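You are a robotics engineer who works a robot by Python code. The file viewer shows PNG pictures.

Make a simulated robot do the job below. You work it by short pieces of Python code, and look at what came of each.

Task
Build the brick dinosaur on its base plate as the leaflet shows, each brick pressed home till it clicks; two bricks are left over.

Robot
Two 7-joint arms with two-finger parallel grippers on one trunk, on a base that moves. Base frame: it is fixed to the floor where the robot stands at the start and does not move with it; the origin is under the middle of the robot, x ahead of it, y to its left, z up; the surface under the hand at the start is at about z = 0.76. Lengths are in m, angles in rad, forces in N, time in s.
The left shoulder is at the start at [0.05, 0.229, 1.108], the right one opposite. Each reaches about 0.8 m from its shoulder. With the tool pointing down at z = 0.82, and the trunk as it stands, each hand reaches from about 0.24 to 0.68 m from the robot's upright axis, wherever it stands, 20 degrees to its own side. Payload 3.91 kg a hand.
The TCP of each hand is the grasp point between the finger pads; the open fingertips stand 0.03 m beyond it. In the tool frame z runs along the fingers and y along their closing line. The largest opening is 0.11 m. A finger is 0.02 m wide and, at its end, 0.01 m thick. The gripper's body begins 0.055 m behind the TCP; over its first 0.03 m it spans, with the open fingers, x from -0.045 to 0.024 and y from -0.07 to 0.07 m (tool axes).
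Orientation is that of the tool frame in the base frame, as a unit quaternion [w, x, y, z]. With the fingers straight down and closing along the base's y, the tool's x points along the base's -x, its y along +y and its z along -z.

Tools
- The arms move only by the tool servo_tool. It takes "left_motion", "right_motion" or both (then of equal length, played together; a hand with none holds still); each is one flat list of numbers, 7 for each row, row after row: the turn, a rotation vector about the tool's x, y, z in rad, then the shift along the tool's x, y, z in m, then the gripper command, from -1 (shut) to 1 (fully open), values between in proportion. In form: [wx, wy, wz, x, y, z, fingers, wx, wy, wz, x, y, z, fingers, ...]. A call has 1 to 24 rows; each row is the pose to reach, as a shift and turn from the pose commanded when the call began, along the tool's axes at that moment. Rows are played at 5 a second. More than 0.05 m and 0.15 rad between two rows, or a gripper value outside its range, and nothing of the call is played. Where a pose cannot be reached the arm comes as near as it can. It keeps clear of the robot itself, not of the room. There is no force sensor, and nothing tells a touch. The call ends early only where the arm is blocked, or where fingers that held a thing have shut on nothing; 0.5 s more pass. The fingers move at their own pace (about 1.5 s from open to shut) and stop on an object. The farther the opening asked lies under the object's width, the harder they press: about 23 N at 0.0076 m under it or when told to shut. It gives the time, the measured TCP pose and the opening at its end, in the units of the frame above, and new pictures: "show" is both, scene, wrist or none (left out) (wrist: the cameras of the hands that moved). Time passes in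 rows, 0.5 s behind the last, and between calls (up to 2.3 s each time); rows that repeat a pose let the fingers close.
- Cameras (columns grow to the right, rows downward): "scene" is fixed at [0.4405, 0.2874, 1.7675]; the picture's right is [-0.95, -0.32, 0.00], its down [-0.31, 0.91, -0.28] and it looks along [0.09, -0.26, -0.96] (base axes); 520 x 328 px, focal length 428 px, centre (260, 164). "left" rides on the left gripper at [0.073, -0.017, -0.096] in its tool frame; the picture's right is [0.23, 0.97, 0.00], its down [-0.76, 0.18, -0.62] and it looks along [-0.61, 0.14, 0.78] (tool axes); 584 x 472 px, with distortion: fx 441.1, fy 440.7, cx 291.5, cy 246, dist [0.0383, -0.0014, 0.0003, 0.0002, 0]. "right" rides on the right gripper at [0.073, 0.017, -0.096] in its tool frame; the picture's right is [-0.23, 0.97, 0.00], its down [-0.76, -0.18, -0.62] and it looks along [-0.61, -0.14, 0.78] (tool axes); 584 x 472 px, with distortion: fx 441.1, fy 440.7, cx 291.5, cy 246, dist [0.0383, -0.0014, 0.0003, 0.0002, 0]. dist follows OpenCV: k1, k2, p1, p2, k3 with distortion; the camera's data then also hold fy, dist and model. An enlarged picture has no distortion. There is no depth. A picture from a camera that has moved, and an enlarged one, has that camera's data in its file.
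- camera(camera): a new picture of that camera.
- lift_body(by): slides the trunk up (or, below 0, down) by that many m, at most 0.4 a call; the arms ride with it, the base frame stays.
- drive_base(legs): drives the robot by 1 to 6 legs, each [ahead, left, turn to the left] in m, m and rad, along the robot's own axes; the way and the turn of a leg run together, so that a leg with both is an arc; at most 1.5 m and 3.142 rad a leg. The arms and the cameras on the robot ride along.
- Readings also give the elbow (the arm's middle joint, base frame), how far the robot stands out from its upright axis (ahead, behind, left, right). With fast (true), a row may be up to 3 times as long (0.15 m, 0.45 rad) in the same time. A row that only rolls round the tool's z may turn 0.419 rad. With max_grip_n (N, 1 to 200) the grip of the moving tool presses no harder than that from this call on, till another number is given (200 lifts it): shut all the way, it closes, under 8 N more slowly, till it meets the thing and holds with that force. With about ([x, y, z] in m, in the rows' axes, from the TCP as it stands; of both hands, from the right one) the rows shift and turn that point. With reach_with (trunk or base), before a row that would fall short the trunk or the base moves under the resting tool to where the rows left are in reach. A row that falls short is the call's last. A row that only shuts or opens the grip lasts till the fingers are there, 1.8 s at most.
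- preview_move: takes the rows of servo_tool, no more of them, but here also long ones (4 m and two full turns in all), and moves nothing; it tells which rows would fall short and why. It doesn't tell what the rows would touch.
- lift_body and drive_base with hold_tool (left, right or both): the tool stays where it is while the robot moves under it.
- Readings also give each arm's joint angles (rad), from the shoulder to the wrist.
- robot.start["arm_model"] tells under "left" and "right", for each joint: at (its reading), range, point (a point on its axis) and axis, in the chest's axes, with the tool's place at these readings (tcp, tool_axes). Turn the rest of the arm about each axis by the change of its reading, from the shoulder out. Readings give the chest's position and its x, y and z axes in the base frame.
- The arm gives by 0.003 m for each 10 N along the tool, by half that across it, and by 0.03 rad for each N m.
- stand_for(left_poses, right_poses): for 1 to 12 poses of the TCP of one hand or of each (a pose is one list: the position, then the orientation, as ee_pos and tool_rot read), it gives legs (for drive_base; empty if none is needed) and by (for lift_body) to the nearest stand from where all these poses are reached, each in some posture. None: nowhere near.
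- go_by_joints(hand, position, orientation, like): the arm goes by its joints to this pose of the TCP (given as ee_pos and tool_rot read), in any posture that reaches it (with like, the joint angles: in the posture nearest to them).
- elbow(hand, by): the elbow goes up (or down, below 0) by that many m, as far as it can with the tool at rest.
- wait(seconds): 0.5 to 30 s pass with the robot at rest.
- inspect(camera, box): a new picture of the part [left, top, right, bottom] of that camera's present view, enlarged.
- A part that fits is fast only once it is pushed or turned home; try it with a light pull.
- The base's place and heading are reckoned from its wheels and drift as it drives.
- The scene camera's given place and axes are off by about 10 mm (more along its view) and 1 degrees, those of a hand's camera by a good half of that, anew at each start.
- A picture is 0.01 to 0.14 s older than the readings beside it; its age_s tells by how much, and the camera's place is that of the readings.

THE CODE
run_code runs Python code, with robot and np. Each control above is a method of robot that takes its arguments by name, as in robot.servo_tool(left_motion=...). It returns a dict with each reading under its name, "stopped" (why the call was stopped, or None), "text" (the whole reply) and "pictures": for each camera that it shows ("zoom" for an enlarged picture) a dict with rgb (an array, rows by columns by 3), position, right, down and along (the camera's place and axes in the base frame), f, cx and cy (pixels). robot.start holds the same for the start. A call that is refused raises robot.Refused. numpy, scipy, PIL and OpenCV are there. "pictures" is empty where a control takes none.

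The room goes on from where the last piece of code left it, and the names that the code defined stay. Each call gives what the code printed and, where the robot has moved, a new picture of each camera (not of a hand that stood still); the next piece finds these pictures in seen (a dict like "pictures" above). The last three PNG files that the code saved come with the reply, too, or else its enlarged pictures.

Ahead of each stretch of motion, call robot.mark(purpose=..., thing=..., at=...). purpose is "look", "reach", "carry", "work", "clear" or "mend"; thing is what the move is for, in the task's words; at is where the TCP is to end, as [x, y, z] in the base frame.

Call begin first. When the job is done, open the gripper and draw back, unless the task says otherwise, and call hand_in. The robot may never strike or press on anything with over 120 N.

Request:
begin()

```text
The code runs in /workdir/runs/start0.
t: 0.0
left_ee_pos: [0.4907, 0.1826, 1.0901]
left_tool_rot: [0.0, 0.0, 1.0, 0.0]
left_width: 0.1101
left_joint angles: [1.899, 0.635, -1.504, 1.496, -1.319, 1.845, -2.236]
left_elbow: [0.2972, 0.3971, 1.1921]
right_ee_pos: [0.3821, -0.1661, 1.01]
right_tool_rot: [0.0, 0.001, 1.0, 0.001]
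right_width: 0.11
right_joint angles: [1.379, 0.728, -1.026, 2.053, -1.504, 2.004, -1.841]
right_elbow: [0.2879, -0.4208, 1.0704]
trunk travel left (down, up): [-0.328, 0.175]
robot x, y, heading: [-0.0016, -0.0014, -0.004]
stands out: [0.538, 0.295, 0.461, 0.492]
chest position: [-0.0003, 0.0001, 1.1076]
chest axes: [[1.0, 0.0, 0.0], [0.0, 1.0, 0.0], [0.0, 0.0, 1.0]]
at 0 s; pictures: scene, right, left
```

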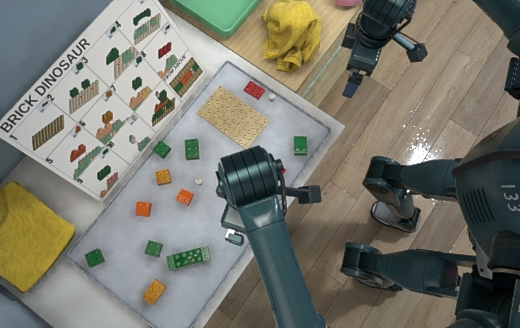

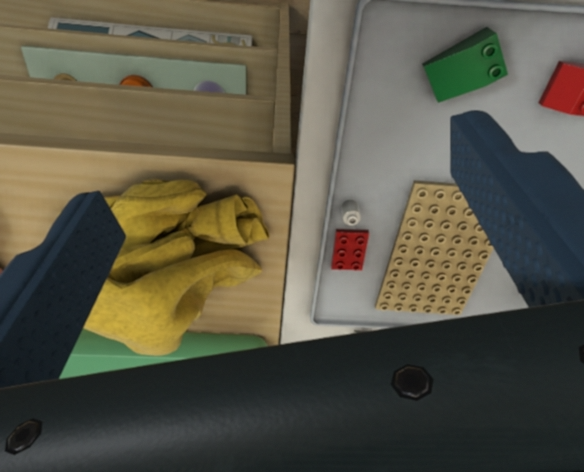

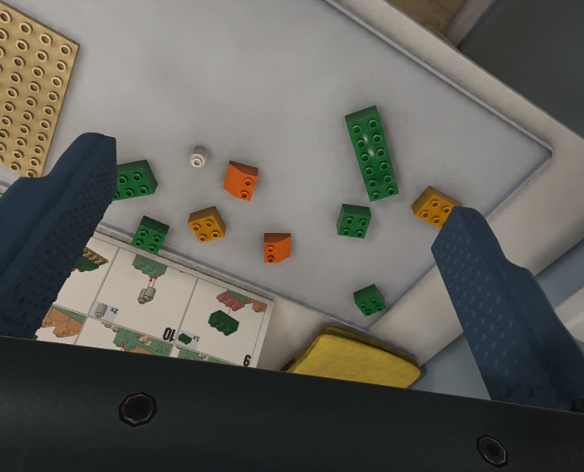

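```python
from PIL import Image
import cv2
print(robot.start.keys())
for k,v in robot.start['pictures'].items():
    print(k,{a:b for a,b in v.items() if a!='rgb'})
print(robot.start['arm_model'])
r=robot.inspect(camera='scene',box=[0,0,220,210])
z=r['pictures']['zoom']; print(z['rgb'].shape,{a:b for a,b in z.items() if a!='rgb'})
print(r['text'])
```

```text
dict_keys(['stopped', 'text', 't', 'left_ee_pos', 'left_tool_rot', 'left_width', 'left_joint angles', 'left_elbow', 'right_ee_pos', 'right_tool_rot', 'right_width', 'right_joint angles', 'right_elbow', 'trunk travel left (down, up)', 'robot x, y, heading', 'stands out', 'chest position', 'chest axes', 'pictures', 'arm_model'])
scene {'position': array([0.4405, 0.2874, 1.7675]), 'right': array([-0.9464, -0.3231,  0.    ]), 'down': array([-0.3104,  0.9092, -0.2775]), 'along': array([ 0.0897, -0.2627, -0.9607]), 'f': 427.6, 'cx': 260.0, 'cy': 164.0, 'age_s': 0.092}
right {'position': array([ 0.3098, -0.1489,  1.1051]), 'right': array([0.2255, 0.9742, 0.0014]), 'down': array([ 0.7621, -0.1772,  0.6228]), 'along': array([ 0.607 , -0.1394, -0.7824]), 'f': 441.1, 'cx': 291.5, 'cy': 246.0, 'fy': 440.7, 'dist': array([ 0.0383, -0.0014,  0.0003,  0.0002,  0.    ]), 'model': 'radial', 'age_s': 0.077}
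left {'position': array([0.4179, 0.1653, 1.1858]), 'right': array([-2.273e-01,  9.739e-01,  3.000e-04]), 'down': array([0.7619, 0.1777, 0.6228]), 'along': array([ 0.6064,  0.1418, -0.7824]), 'f': 441.1, 'cx': 291.5, 'cy': 246.0, 'fy': 440.7, 'dist': array([ 0.0383, -0.0014,  0.0003,  0.0002,  0.    ]), 'model': 'radial', 'age_s': 0.091}
{'left': {'at': [1.89892, 0.6346, -1.505, 1.49575, -1.31929, 1.84551, -2.23594], 'range': [[-1.15192, 2.96706], [-0.40143, 2.56563], [-2.56563, 2.56563], [0.03491, 2.51327], [-2.86234, 2.86234], [-2.00713, 2.00713], [-3.00197, 3.00197]], 'point': [[0.05, 0.1646, 0.0], [0.05, 0.229, 0.0], [0.1209, 0.2841, 0.0241], [0.2971, 0.3967, 0.0855], [0.3686, 0.3371, 0.1164], [0.4898, 0.1827, 0.1718], [0.4899, 0.1827, 0.1168]], 'axis': [[0.0, -1.0, 0.0], [-0.3222, 0.0, 0.9467], [-0.7624, -0.5928, -0.2595], [0.3584, -0.053, -0.9321], [-0.5944, 0.7569, -0.2716], [0.7864, 0.6177, 0.0003], [-0.0004, 0.0001, 1.0]], 'slides': [False, False, False, False, False, False, False], 'tcp': [0.4899, 0.1826, -0.0182], 'tool_axes': [[-1.0, -0.0007, -0.0004], [-0.0007, 1.0, -0.0001], [0.0004, -0.0001, -1.0]]}, 'right': {'at': [1.37881, 0.72763, -1.0266, 2.05321, -1.50517, 2.00329, -1.84132], 'range': [[-1.15192, 2.96706], [-0.40143, 2.56563], [-2.56563, 2.56563], [0.03491, 2.51327], [-2.86234, 2.86234], [-2.00713, 2.00713], [-3.00197, 3.00197]], 'point': [[0.05, -0.1646, 0.0], [0.05, -0.229, 0.0], [0.1182, -0.2908, -0.0133], [0.2904, -0.4224, -0.0362], [0.3327, -0.3443, 0.0053], [0.3822, -0.1659, 0.091], [0.3822, -0.1658, 0.036]], 'axis': [[0.0, -1.0, 0.0], [-0.1909, 0.0, -0.9816], [0.7331, -0.665, -0.1425], [-0.1747, -0.3867, 0.9055], [0.2422, 0.8745, 0.4202], [-0.9638, 0.2668, 0.0003], [0.0, 0.0012, -1.0]], 'slides': [False, False, False, False, False, False, False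], 'tcp': [0.3822, -0.1656, -0.099], 'tool_axes': [[-1.0, -0.0004, 0.0], [-0.0004, 1.0, 0.0012], [0.0, 0.0012, -1.0]]}}
(328, 520, 3) {'position': array([0.4405, 0.2874, 1.7675]), 'right': array([-0.9464, -0.3231,  0.    ]), 'down': array([-0.3104,  0.9092, -0.2775]), 'along': array([ 0.0897, -0.2627, -0.9607]), 'f': 667.8, 'cx': 406.1, 'cy': 256.2, 'age_s': 0.092}
1.56 times; it has an f, cx and cy of its own
at 0 s; pictures: 002_zoom.png
```

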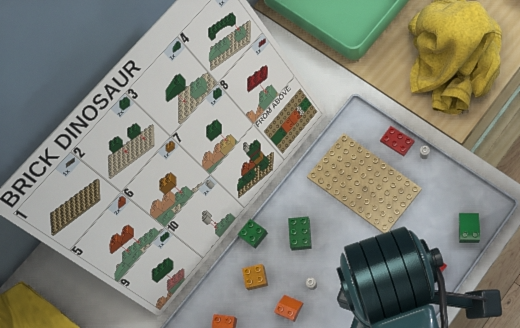

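```python
def mosaic(cam, box, s=6, W=520,H=328, f0=None):
    base=robot.camera(camera=cam)['pictures'][cam]
    H,W=base['rgb'].shape[:2]
    f0=base['f'];cx0=base['cx'];cy0=base['cy']
    l,t,r_,b=box
    tw=W/s; th=H/s
    out=np.zeros((int((b-t)*s),int((r_-l)*s),3),np.float32); wt=np.zeros(out.shape[:2],np.float32)
    nx=int(np.ceil((r_-l-tw)/(tw-4)))+1; ny=int(np.ceil((b-t-th)/(th-4)))+1
    for x in np.linspace(l,max(l,r_-tw),max(nx,1)):
        for y in np.linspace(t,max(t,b-th),max(ny,1)):
            bx=[int(round(x)),int(round(y)),min(W,int(round(x))+int(np.ceil(tw))),min(H,int(round(y))+int(np.ceil(th)))]
            z=robot.inspect(camera=cam,box=bx)['pictures']['zoom']
            k=z['f']/(f0*s)
            # out pixel (u,v) -> ray (u-cxm)/(f0 s)
            cxm=(cx0-l)*s; cym=(cy0-t)*s
            M=np.array([[k,0,z['cx']-k*cxm],[0,k,z['cy']-k*cym]])
            im=cv2.warpAffine(z['rgb'].astype(np.float32),M,(out.shape[1],out.shape[0]),flags=cv2.INTER_CUBIC|cv2.WARP_INVERSE_MAP,borderMode=cv2.BORDER_REPLICATE)
            m=np.ones(z['rgb'].shape[:2],np.float32); m[:2]=m[-2:]=0.01; m[:,:2]=m[:,-2:]=0.01
            m=cv2.warpAffine(m,M,(out.shape[1],out.shape[0]),flags=cv2.INTER_LINEAR|cv2.WARP_INVERSE_MAP)
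            out+=im*m[...,None]; wt+=m
    out=np.clip(out/np.maximum(wt,1e-6)[...,None],0,255).astype(np.uint8)
    P={k:z[k] for k in ('position','right','down','along')}
    P.update(rgb=out,f=f0*s,cx=(cx0-l)*s,cy=(cy0-t)*s)
    return P
S0=mosaic('scene',[0,0,360,328])
Image.fromarray(S0['rgb']).save('scene0.png')
Image.fromarray(S0['rgb'][:1260,:1300]).save('leaf.png')
print(S0['rgb'].shape)
```

```text
(1968, 2160, 3)
at 0 s; pictures: leaf.png
```

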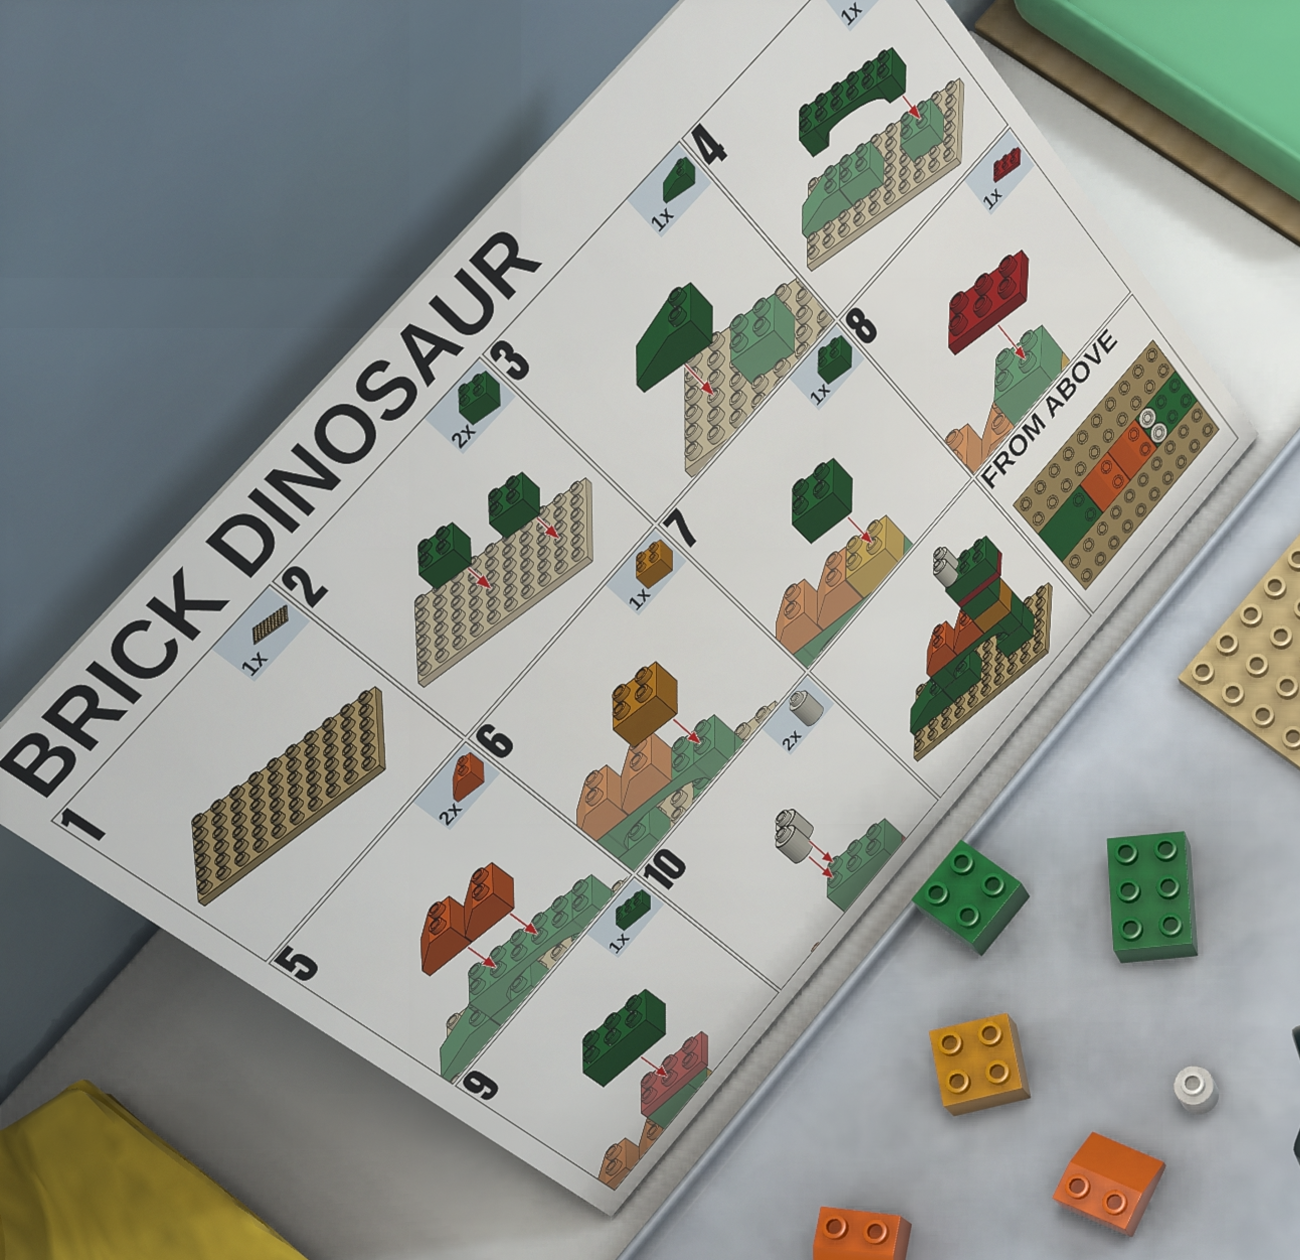

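View /workdir/runs/start0/scene0.png

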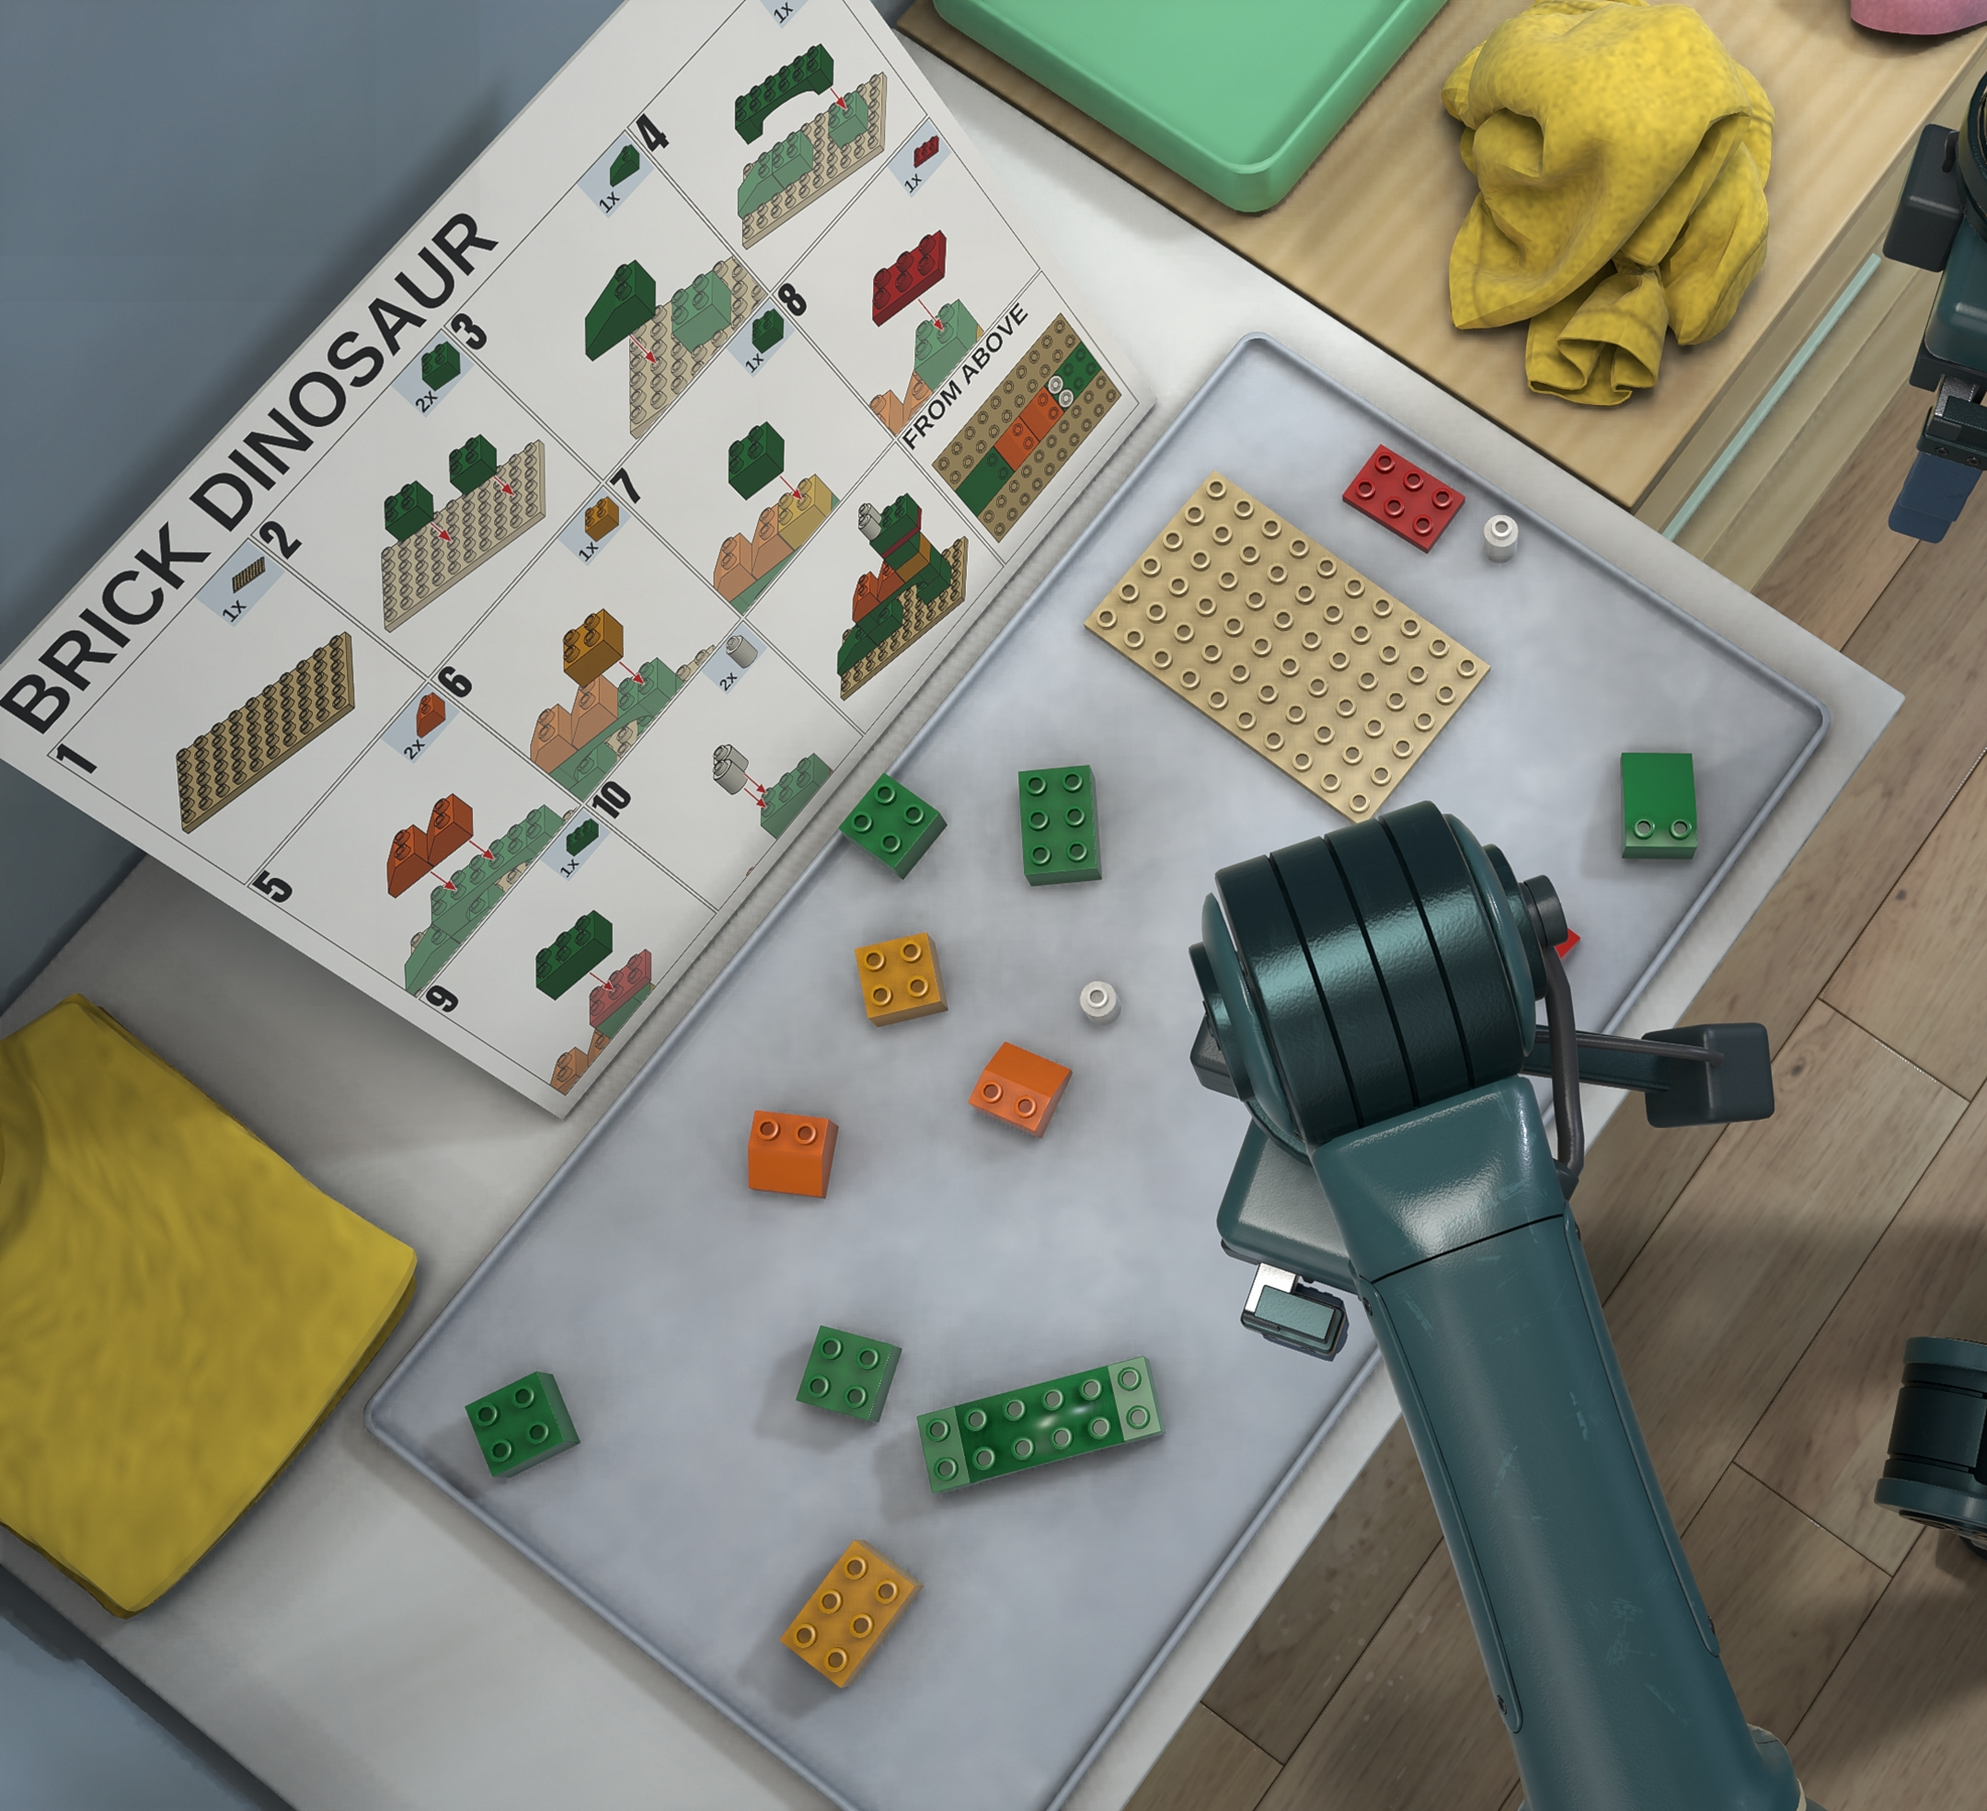

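```python
src=np.float32([[52,820],[685,140],[1090,613],[614,1188]])
PW,PH=600,520
dst=np.float32([[0,0],[3*PW,0],[3*PW,3*PH],[0,3*PH]])+20
Hm=cv2.getPerspectiveTransform(src,dst)
L=cv2.warpPerspective(S0['rgb'],Hm,(4*PW+40,3*PH+40),flags=cv2.INTER_CUBIC)
Image.fromarray(L).save('leafr.png')
Image.fromarray(L[:2*PH+40,:2*PW+40]).save('l1.png')
Image.fromarray(L[:2*PH+40,2*PW:]).save('l2.png')
Image.fromarray(np.vstack([L[2*PH:,:2*PW+40],L[2*PH:,2*PW:]])).save('l3.png')
```

```text
at 0 s; pictures: l1.png, l2.png, l3.png
```

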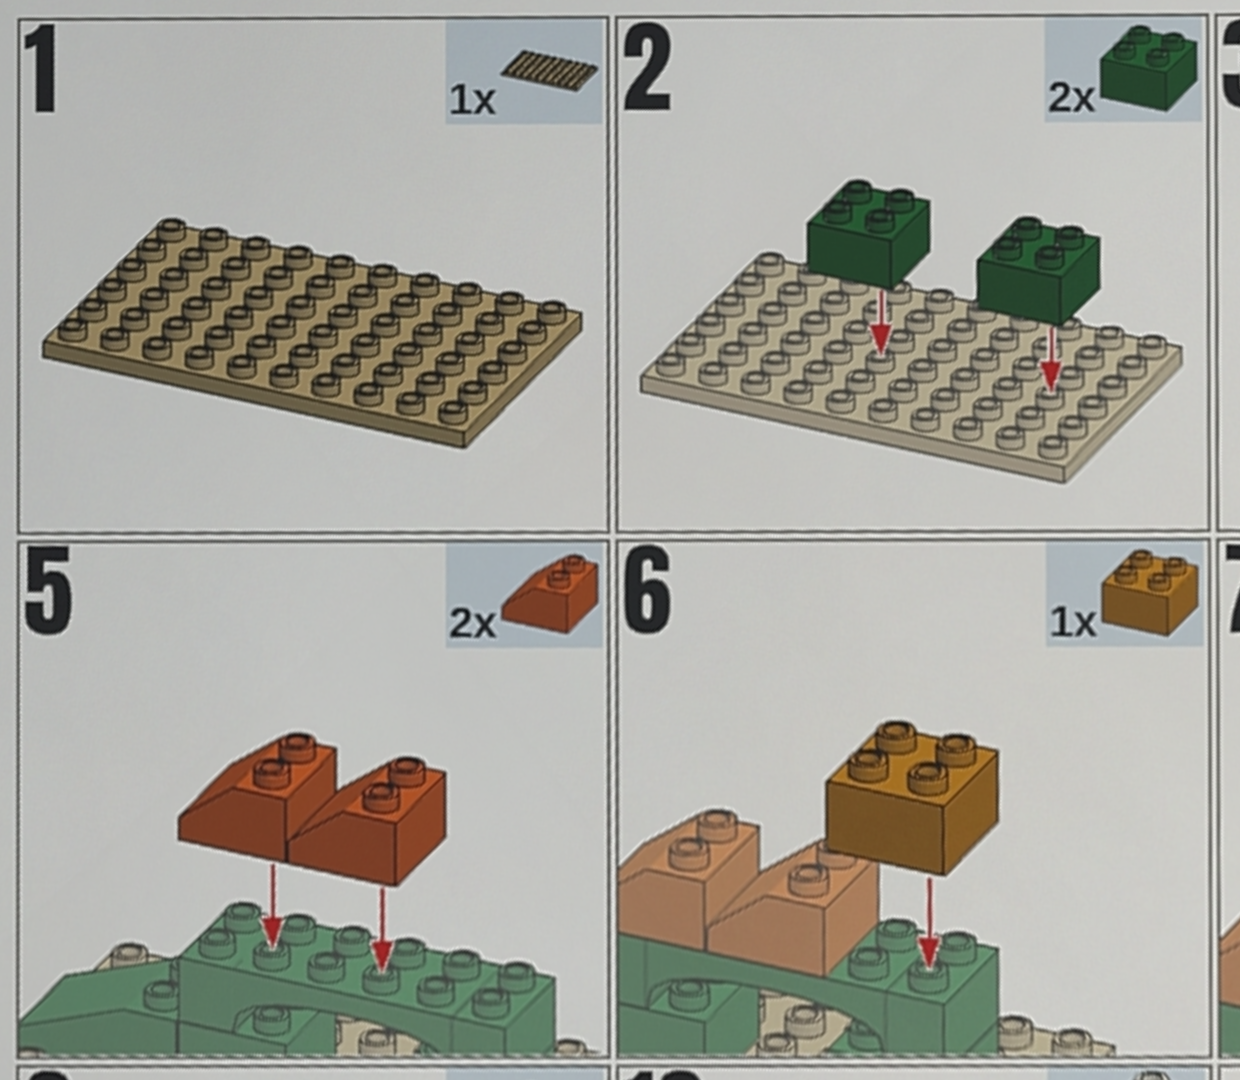

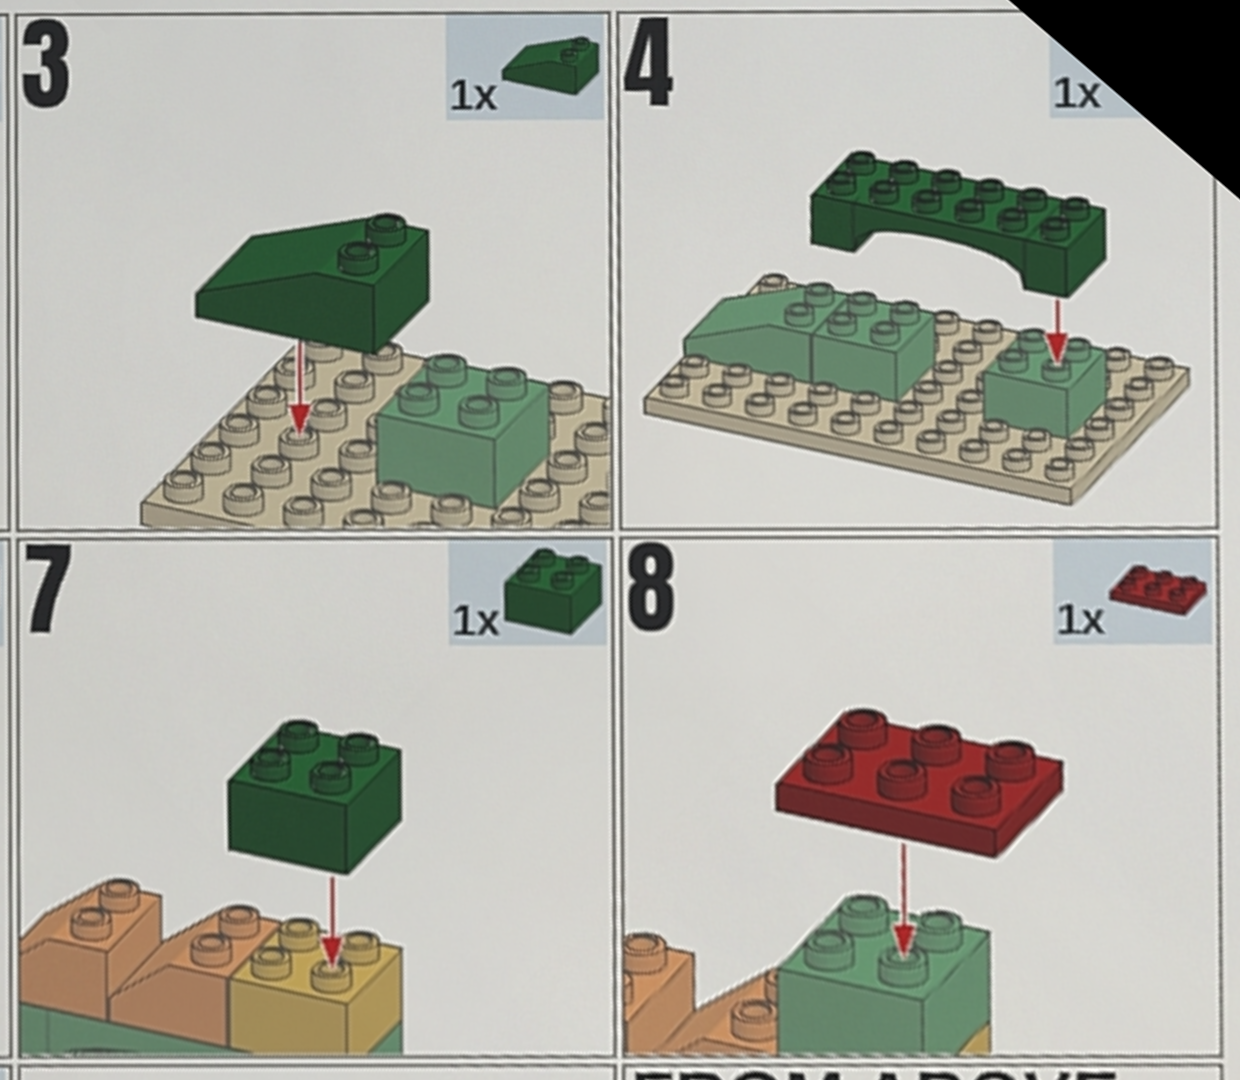

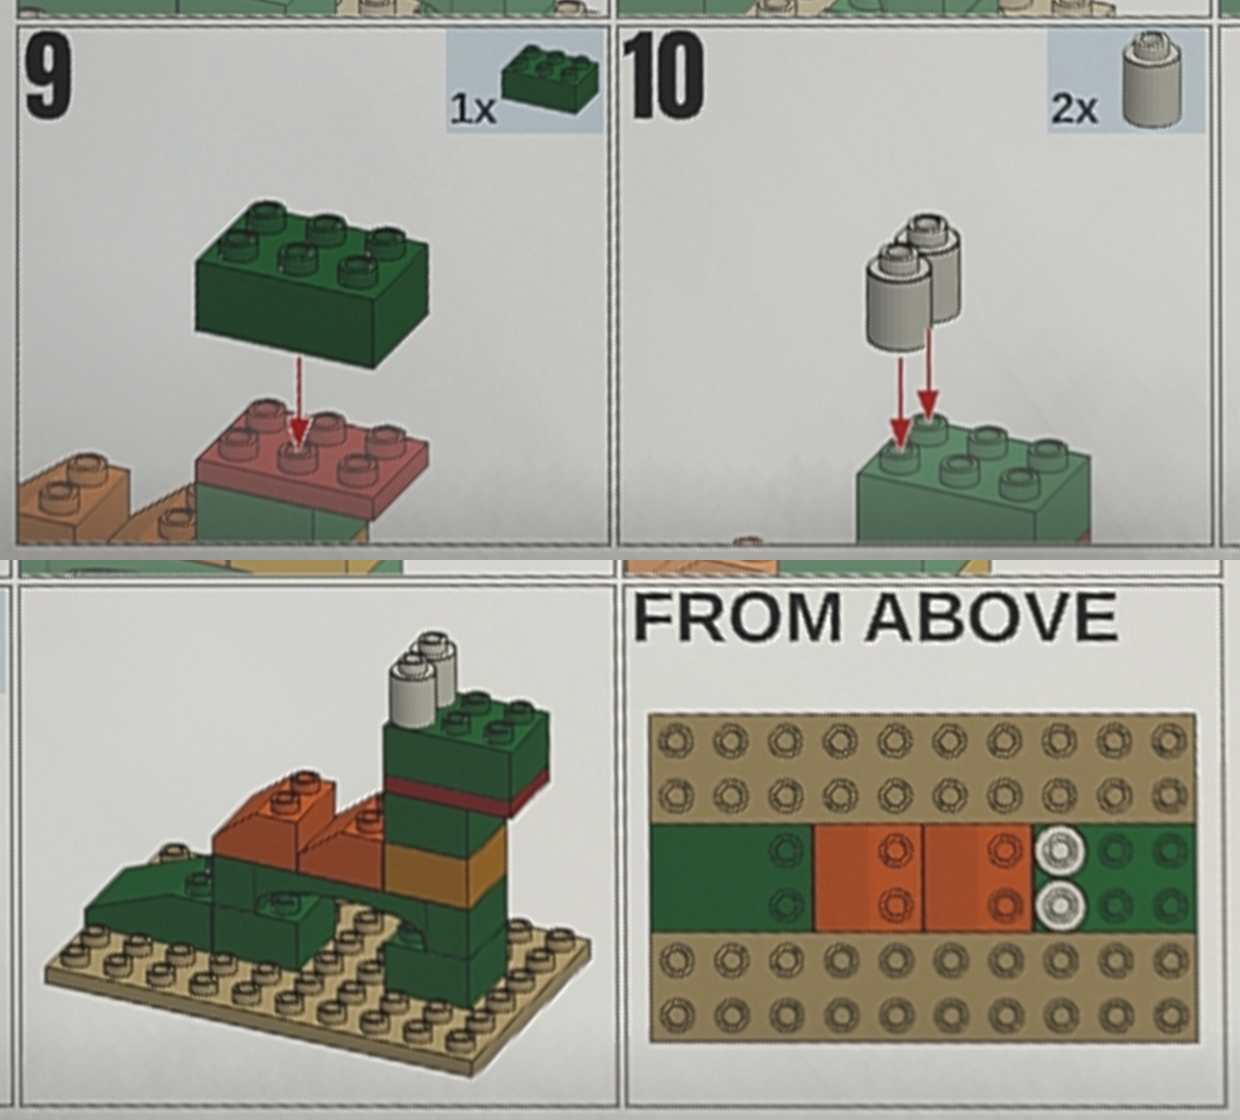

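```python
L0=mosaic('left',[0,0,500,340],s=4)
R0=mosaic('right',[290,0,584,340],s=4)
Image.fromarray(L0['rgb']).save('L0.png');Image.fromarray(R0['rgb']).save('R0.png')
print({a:b for a,b in L0.items() if a!='rgb'})
print({a:b for a,b in R0.items() if a!='rgb'})
```

```text
{'position': array([0.4179, 0.1653, 1.1858]), 'right': array([-2.273e-01,  9.739e-01,  3.000e-04]), 'down': array([0.7619, 0.1777, 0.6228]), 'along': array([ 0.6064,  0.1418, -0.7824]), 'f': 1764.4, 'cx': 1166.0, 'cy': 984.0}
{'position': array([ 0.3098, -0.1489,  1.1051]), 'right': array([0.2255, 0.9742, 0.0014]), 'down': array([ 0.7621, -0.1772,  0.6228]), 'along': array([ 0.607 , -0.1394, -0.7824]), 'f': 1764.4, 'cx': 6.0, 'cy': 984.0}
at 0 s; pictures: L0.png, R0.png
```

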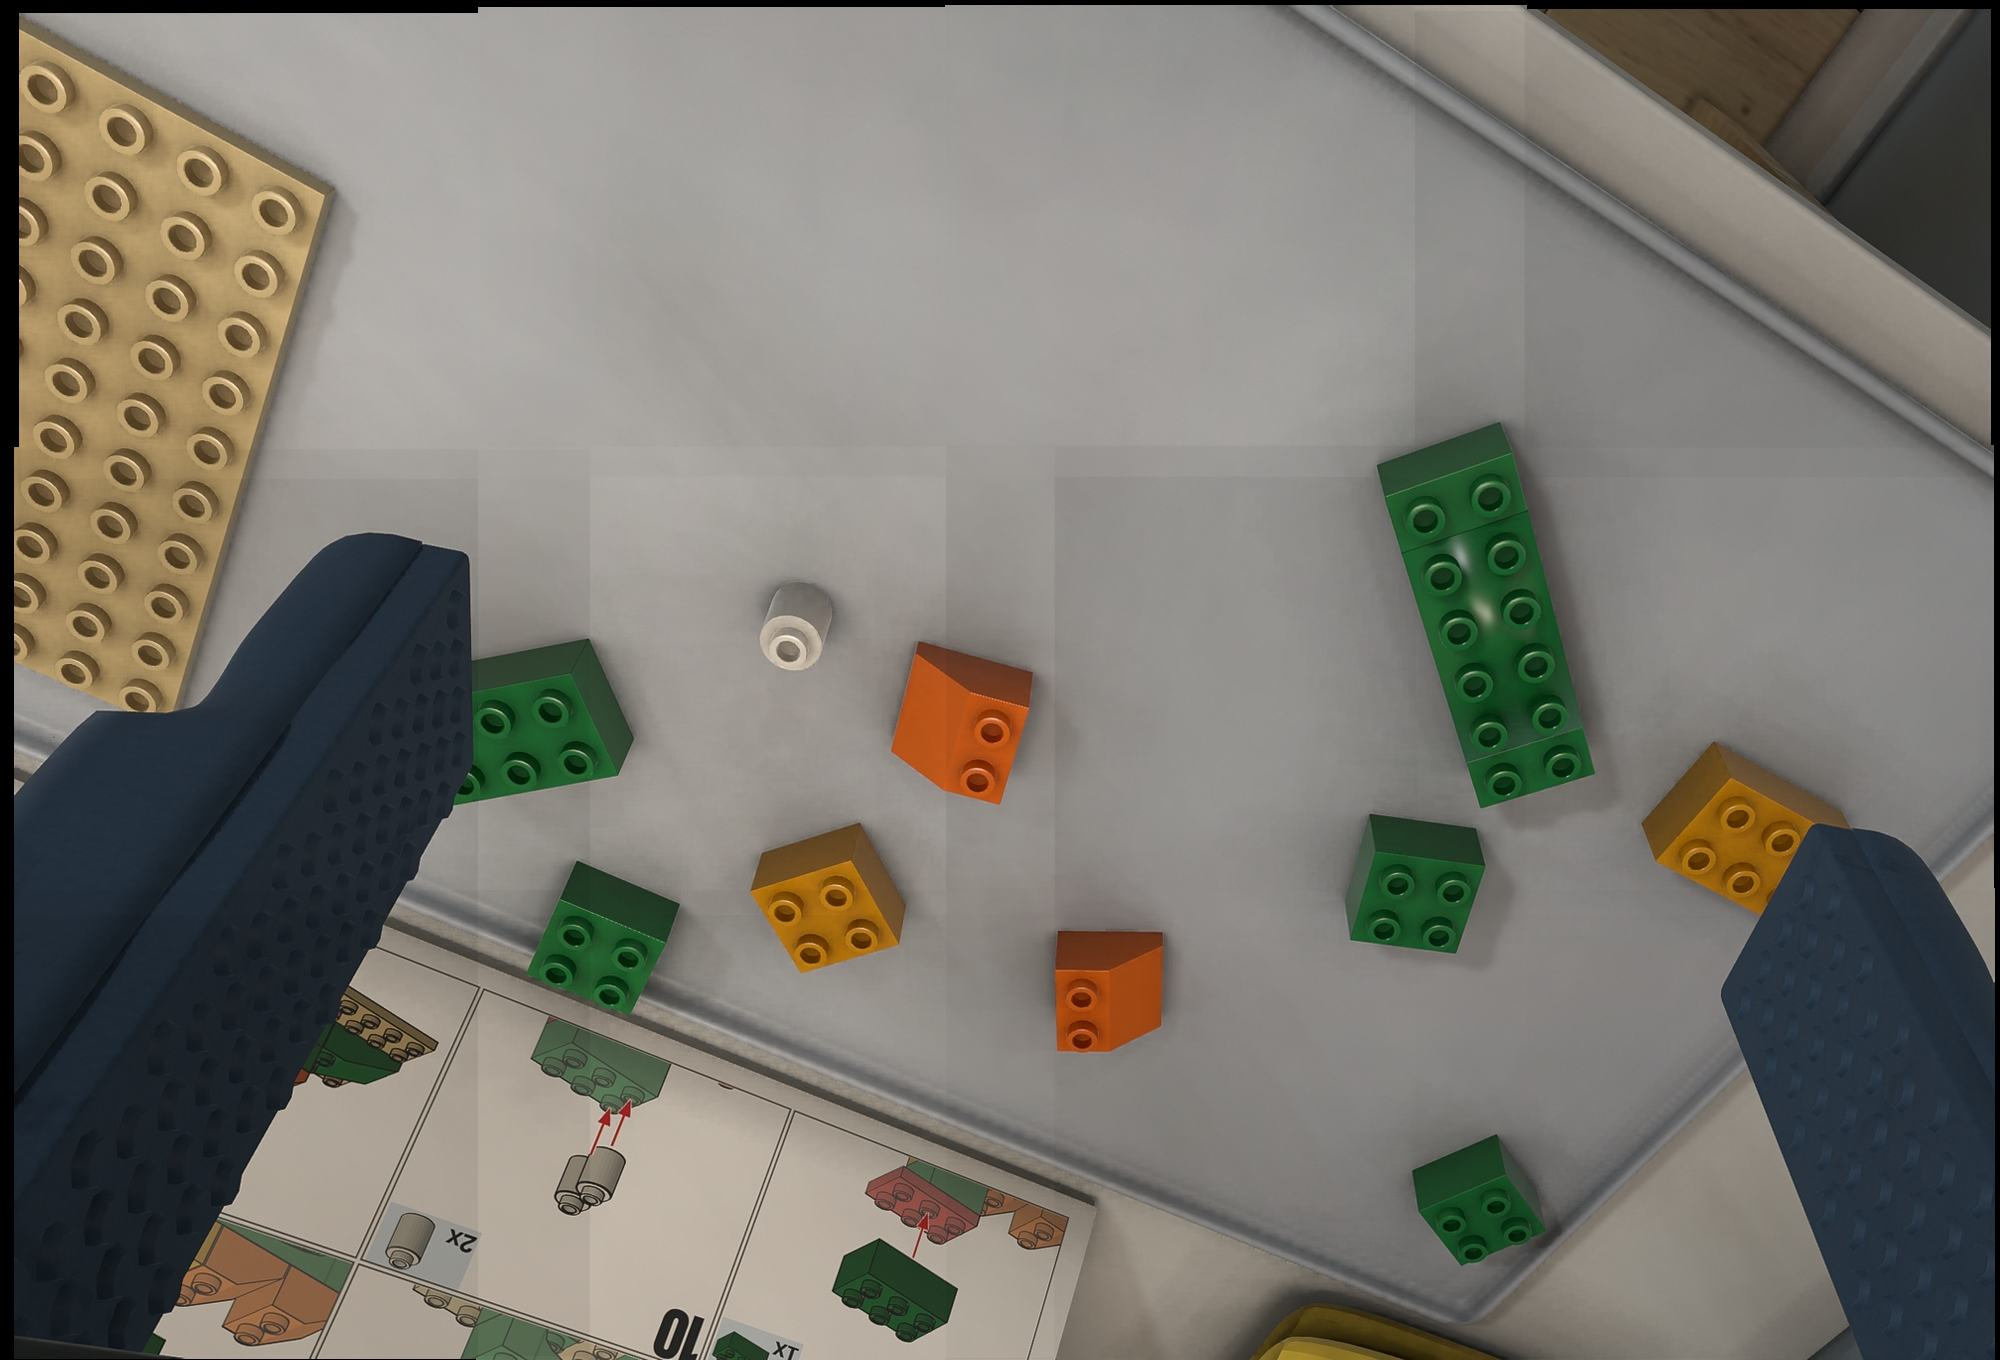

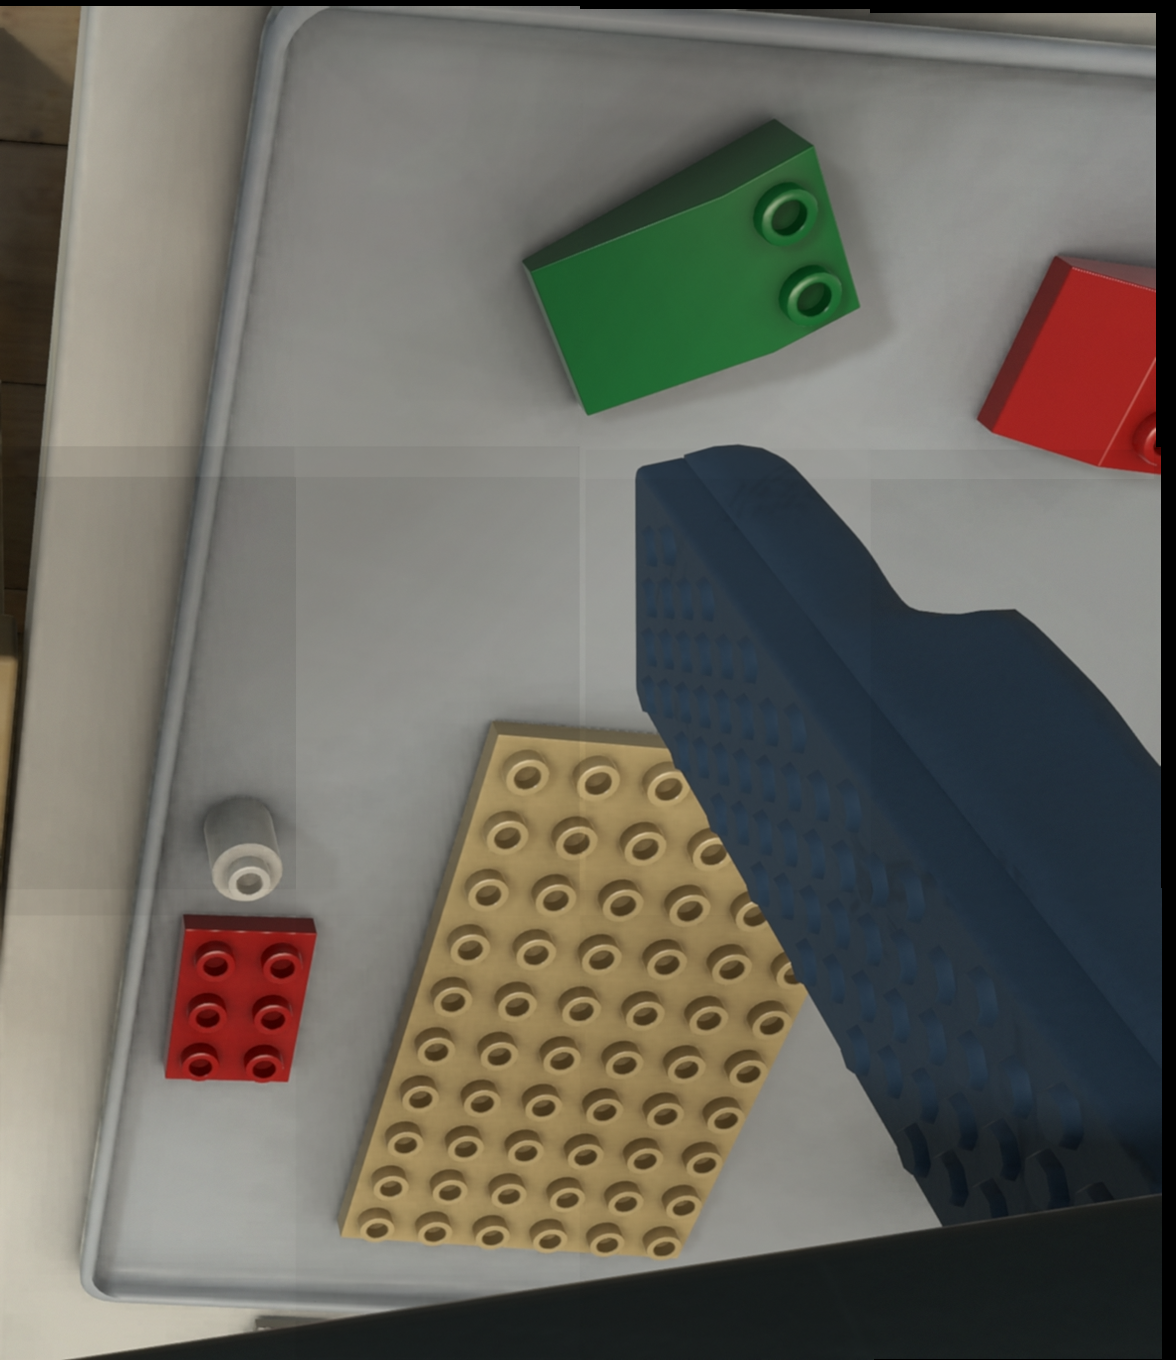

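```python
from scipy.spatial.transform import Rotation as Rot
from scipy.optimize import least_squares, minimize
from scipy import ndimage as ndi
np.set_printoptions(precision=4,suppress=True,linewidth=160)
def camR(P):
    R=np.stack([P['right'],P['down'],P['along']],1); u,s,vt=np.linalg.svd(R); return u@vt
def ray(P,uv):
    d=camR(P)@np.array([(uv[0]-P['cx'])/P['f'],(uv[1]-P['cy'])/P['f'],1]); return d/np.linalg.norm(d)
def onz(P,uv,z):
    d=ray(P,uv); return P['position']+d*(z-P['position'][2])/d[2]
def proj(P,X):
    c=(np.asarray(X)-P['position'])@camR(P); return np.stack([P['cx']+P['f']*c[...,0]/c[...,2],P['cy']+P['f']*c[...,1]/c[...,2]],-1)
def tri(obs):
    A=np.zeros((3,3));b=np.zeros(3)
    for P,uv in obs:
        d=ray(P,uv);M=np.eye(3)-np.outer(d,d);A+=M;b+=M@P['position']
    X=np.linalg.solve(A,b); return X,[float(np.linalg.norm(np.cross(X-P['position'],ray(P,uv)))) for P,uv in obs]
k=2160/2016
sc=lambda u,v:(u*k,v*k)
print('plate near-left stud',tri([(S0,sc(1379,813)),(L0,(274,212))]))
print('plate near-right stud',tri([(S0,sc(1489,676)),(R0,(526,777))]))
print('far-left',tri([(S0,sc(1122,627)),(R0,(663,1248)),(L0,(138,700))]))
print('far-right',tri([(S0,sc(1233,495)),(R0,(376,1230))]))
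print('white',tri([(S0,sc(1113,1011)),(L0,(788,651))]))
print('leaflet corner bottom left',tri([(S0,sc(572,1133)),(L0,(1095,1207))]))
print('leaflet 9/5/10/6',tri([(S0,(634,873)),(L0,(700,1385))]))
for n,uv in dict(a=(1379,813),b=(1489,676),c=(1122,627),d=(1233,495)).items(): print(n,onz(S0,sc(*uv),0.77))
for n,uv in dict(g1=(901,830),g32=(1072,830),y=(909,987),w1=(1113,1011),w2=(1523,537),o1=(1023,1114),o2=(798,1146),g2=(855,1391),g3=(520,1444),arch=(1053,1444),y32=(858,1636),gs=(1686,840),red=(1424,501)).items(): print(n,onz(S0,sc(*uv),0.783))
for n,uv in dict(t1=(1275,340),t2=(1858,725),t3=(370,1440),tab=(1932,707),tab2=(1140,1835),lf1=(572,1133),lf2=(1172,408)).items(): print(n,onz(S0,sc(*uv),0.76))
```

```text
plate near-left stud (array([ 0.5918, -0.0337,  0.7085]), [0.005385363551544538, 0.005385363551544597])
plate near-right stud (array([ 0.5487, -0.0889,  0.7691]), [0.010445115713757074, 0.010445115713757122])
far-left (array([ 0.7158, -0.0569,  0.763 ]), [0.011763700863228907, 0.007632512403643318, 0.004305237398609591])
far-right (array([ 0.6912, -0.1362,  0.7645]), [0.009421542693318704, 0.009421542693318491])
white (array([0.6572, 0.1102, 0.7698]), [0.008936359580823762, 0.0089363595808237])
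leaflet corner bottom left (array([0.8578, 0.233 , 0.7566]), [0.009877422660229606, 0.009877422660229602])
leaflet 9/5/10/6 (array([0.8728, 0.1158, 0.8414]), [0.009232409822147266, 0.009232409822147314])
a [ 0.5812 -0.02    0.77  ]
b [ 0.5561 -0.0967  0.77  ]
c [ 0.7197 -0.0658  0.77  ]
d [ 0.6951 -0.143   0.77  ]
g1 [0.7725 0.0581 0.783 ]
g32 [0.7025 0.0342 0.783 ]
y [0.7423 0.1219 0.783 ]
w1 [0.6566 0.1037 0.783 ]
w2 [ 0.5615 -0.16    0.783 ]
o1 [0.6762 0.1573 0.783 ]
o2 [0.7599 0.2002 0.783 ]
g2 [0.6983 0.2853 0.783 ]
g3 [0.8177 0.3483 0.783 ]
arch [0.6147 0.279  0.783 ]
y32 [0.6602 0.3727 0.783 ]
gs [ 0.4498 -0.0472  0.783 ]
red [ 0.6093 -0.1624  0.783 ]
t1 [ 0.7068 -0.2288  0.76  ]
t2 [ 0.3931 -0.1317  0.76  ]
t3 [0.8857 0.3682 0.76  ]
tab [ 0.364  -0.1508  0.76  ]
tab2 [0.5309 0.4083 0.76  ]
lf1 [0.8609 0.2241 0.76  ]
lf2 [ 0.7401 -0.1799  0.76  ]
at 0 s; pictures: none, as the robot has not moved
```

```python
def rect(P,c,half=0.009,res=0.0001,ax=None):
    n=int(round(half/res)); g=np.arange(-n,n+1)*res
    X,Y=np.meshgrid(g,g)
    if ax is None: ax=np.eye(3)
    pts=np.asarray(c)+X[...,None]*ax[:,0]+Y[...,None]*ax[:,1]
    uv=proj(P,pts).astype(np.float32)
    return cv2.remap(P['rgb'],uv[...,0],uv[...,1],cv2.INTER_CUBIC)
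ims=[]
for P,uv,z in [(S0,sc(1379,813),.77),(L0,(274,212),.77),(R0,(526,777),.77),(R0,(786,214),.783),(L0,(1424,519),.783),(L0,(788,651),.783),(L0,(992,730),.783),(S0,sc(1023-16,1107),.783)]:
    ims.append(rect(P,onz(P,uv,z),res=0.00005))
Image.fromarray(np.vstack([np.hstack(ims[:4]),np.hstack(ims[4:])])).save('t.png')
```

```text
at 0 s; pictures: t.png
```

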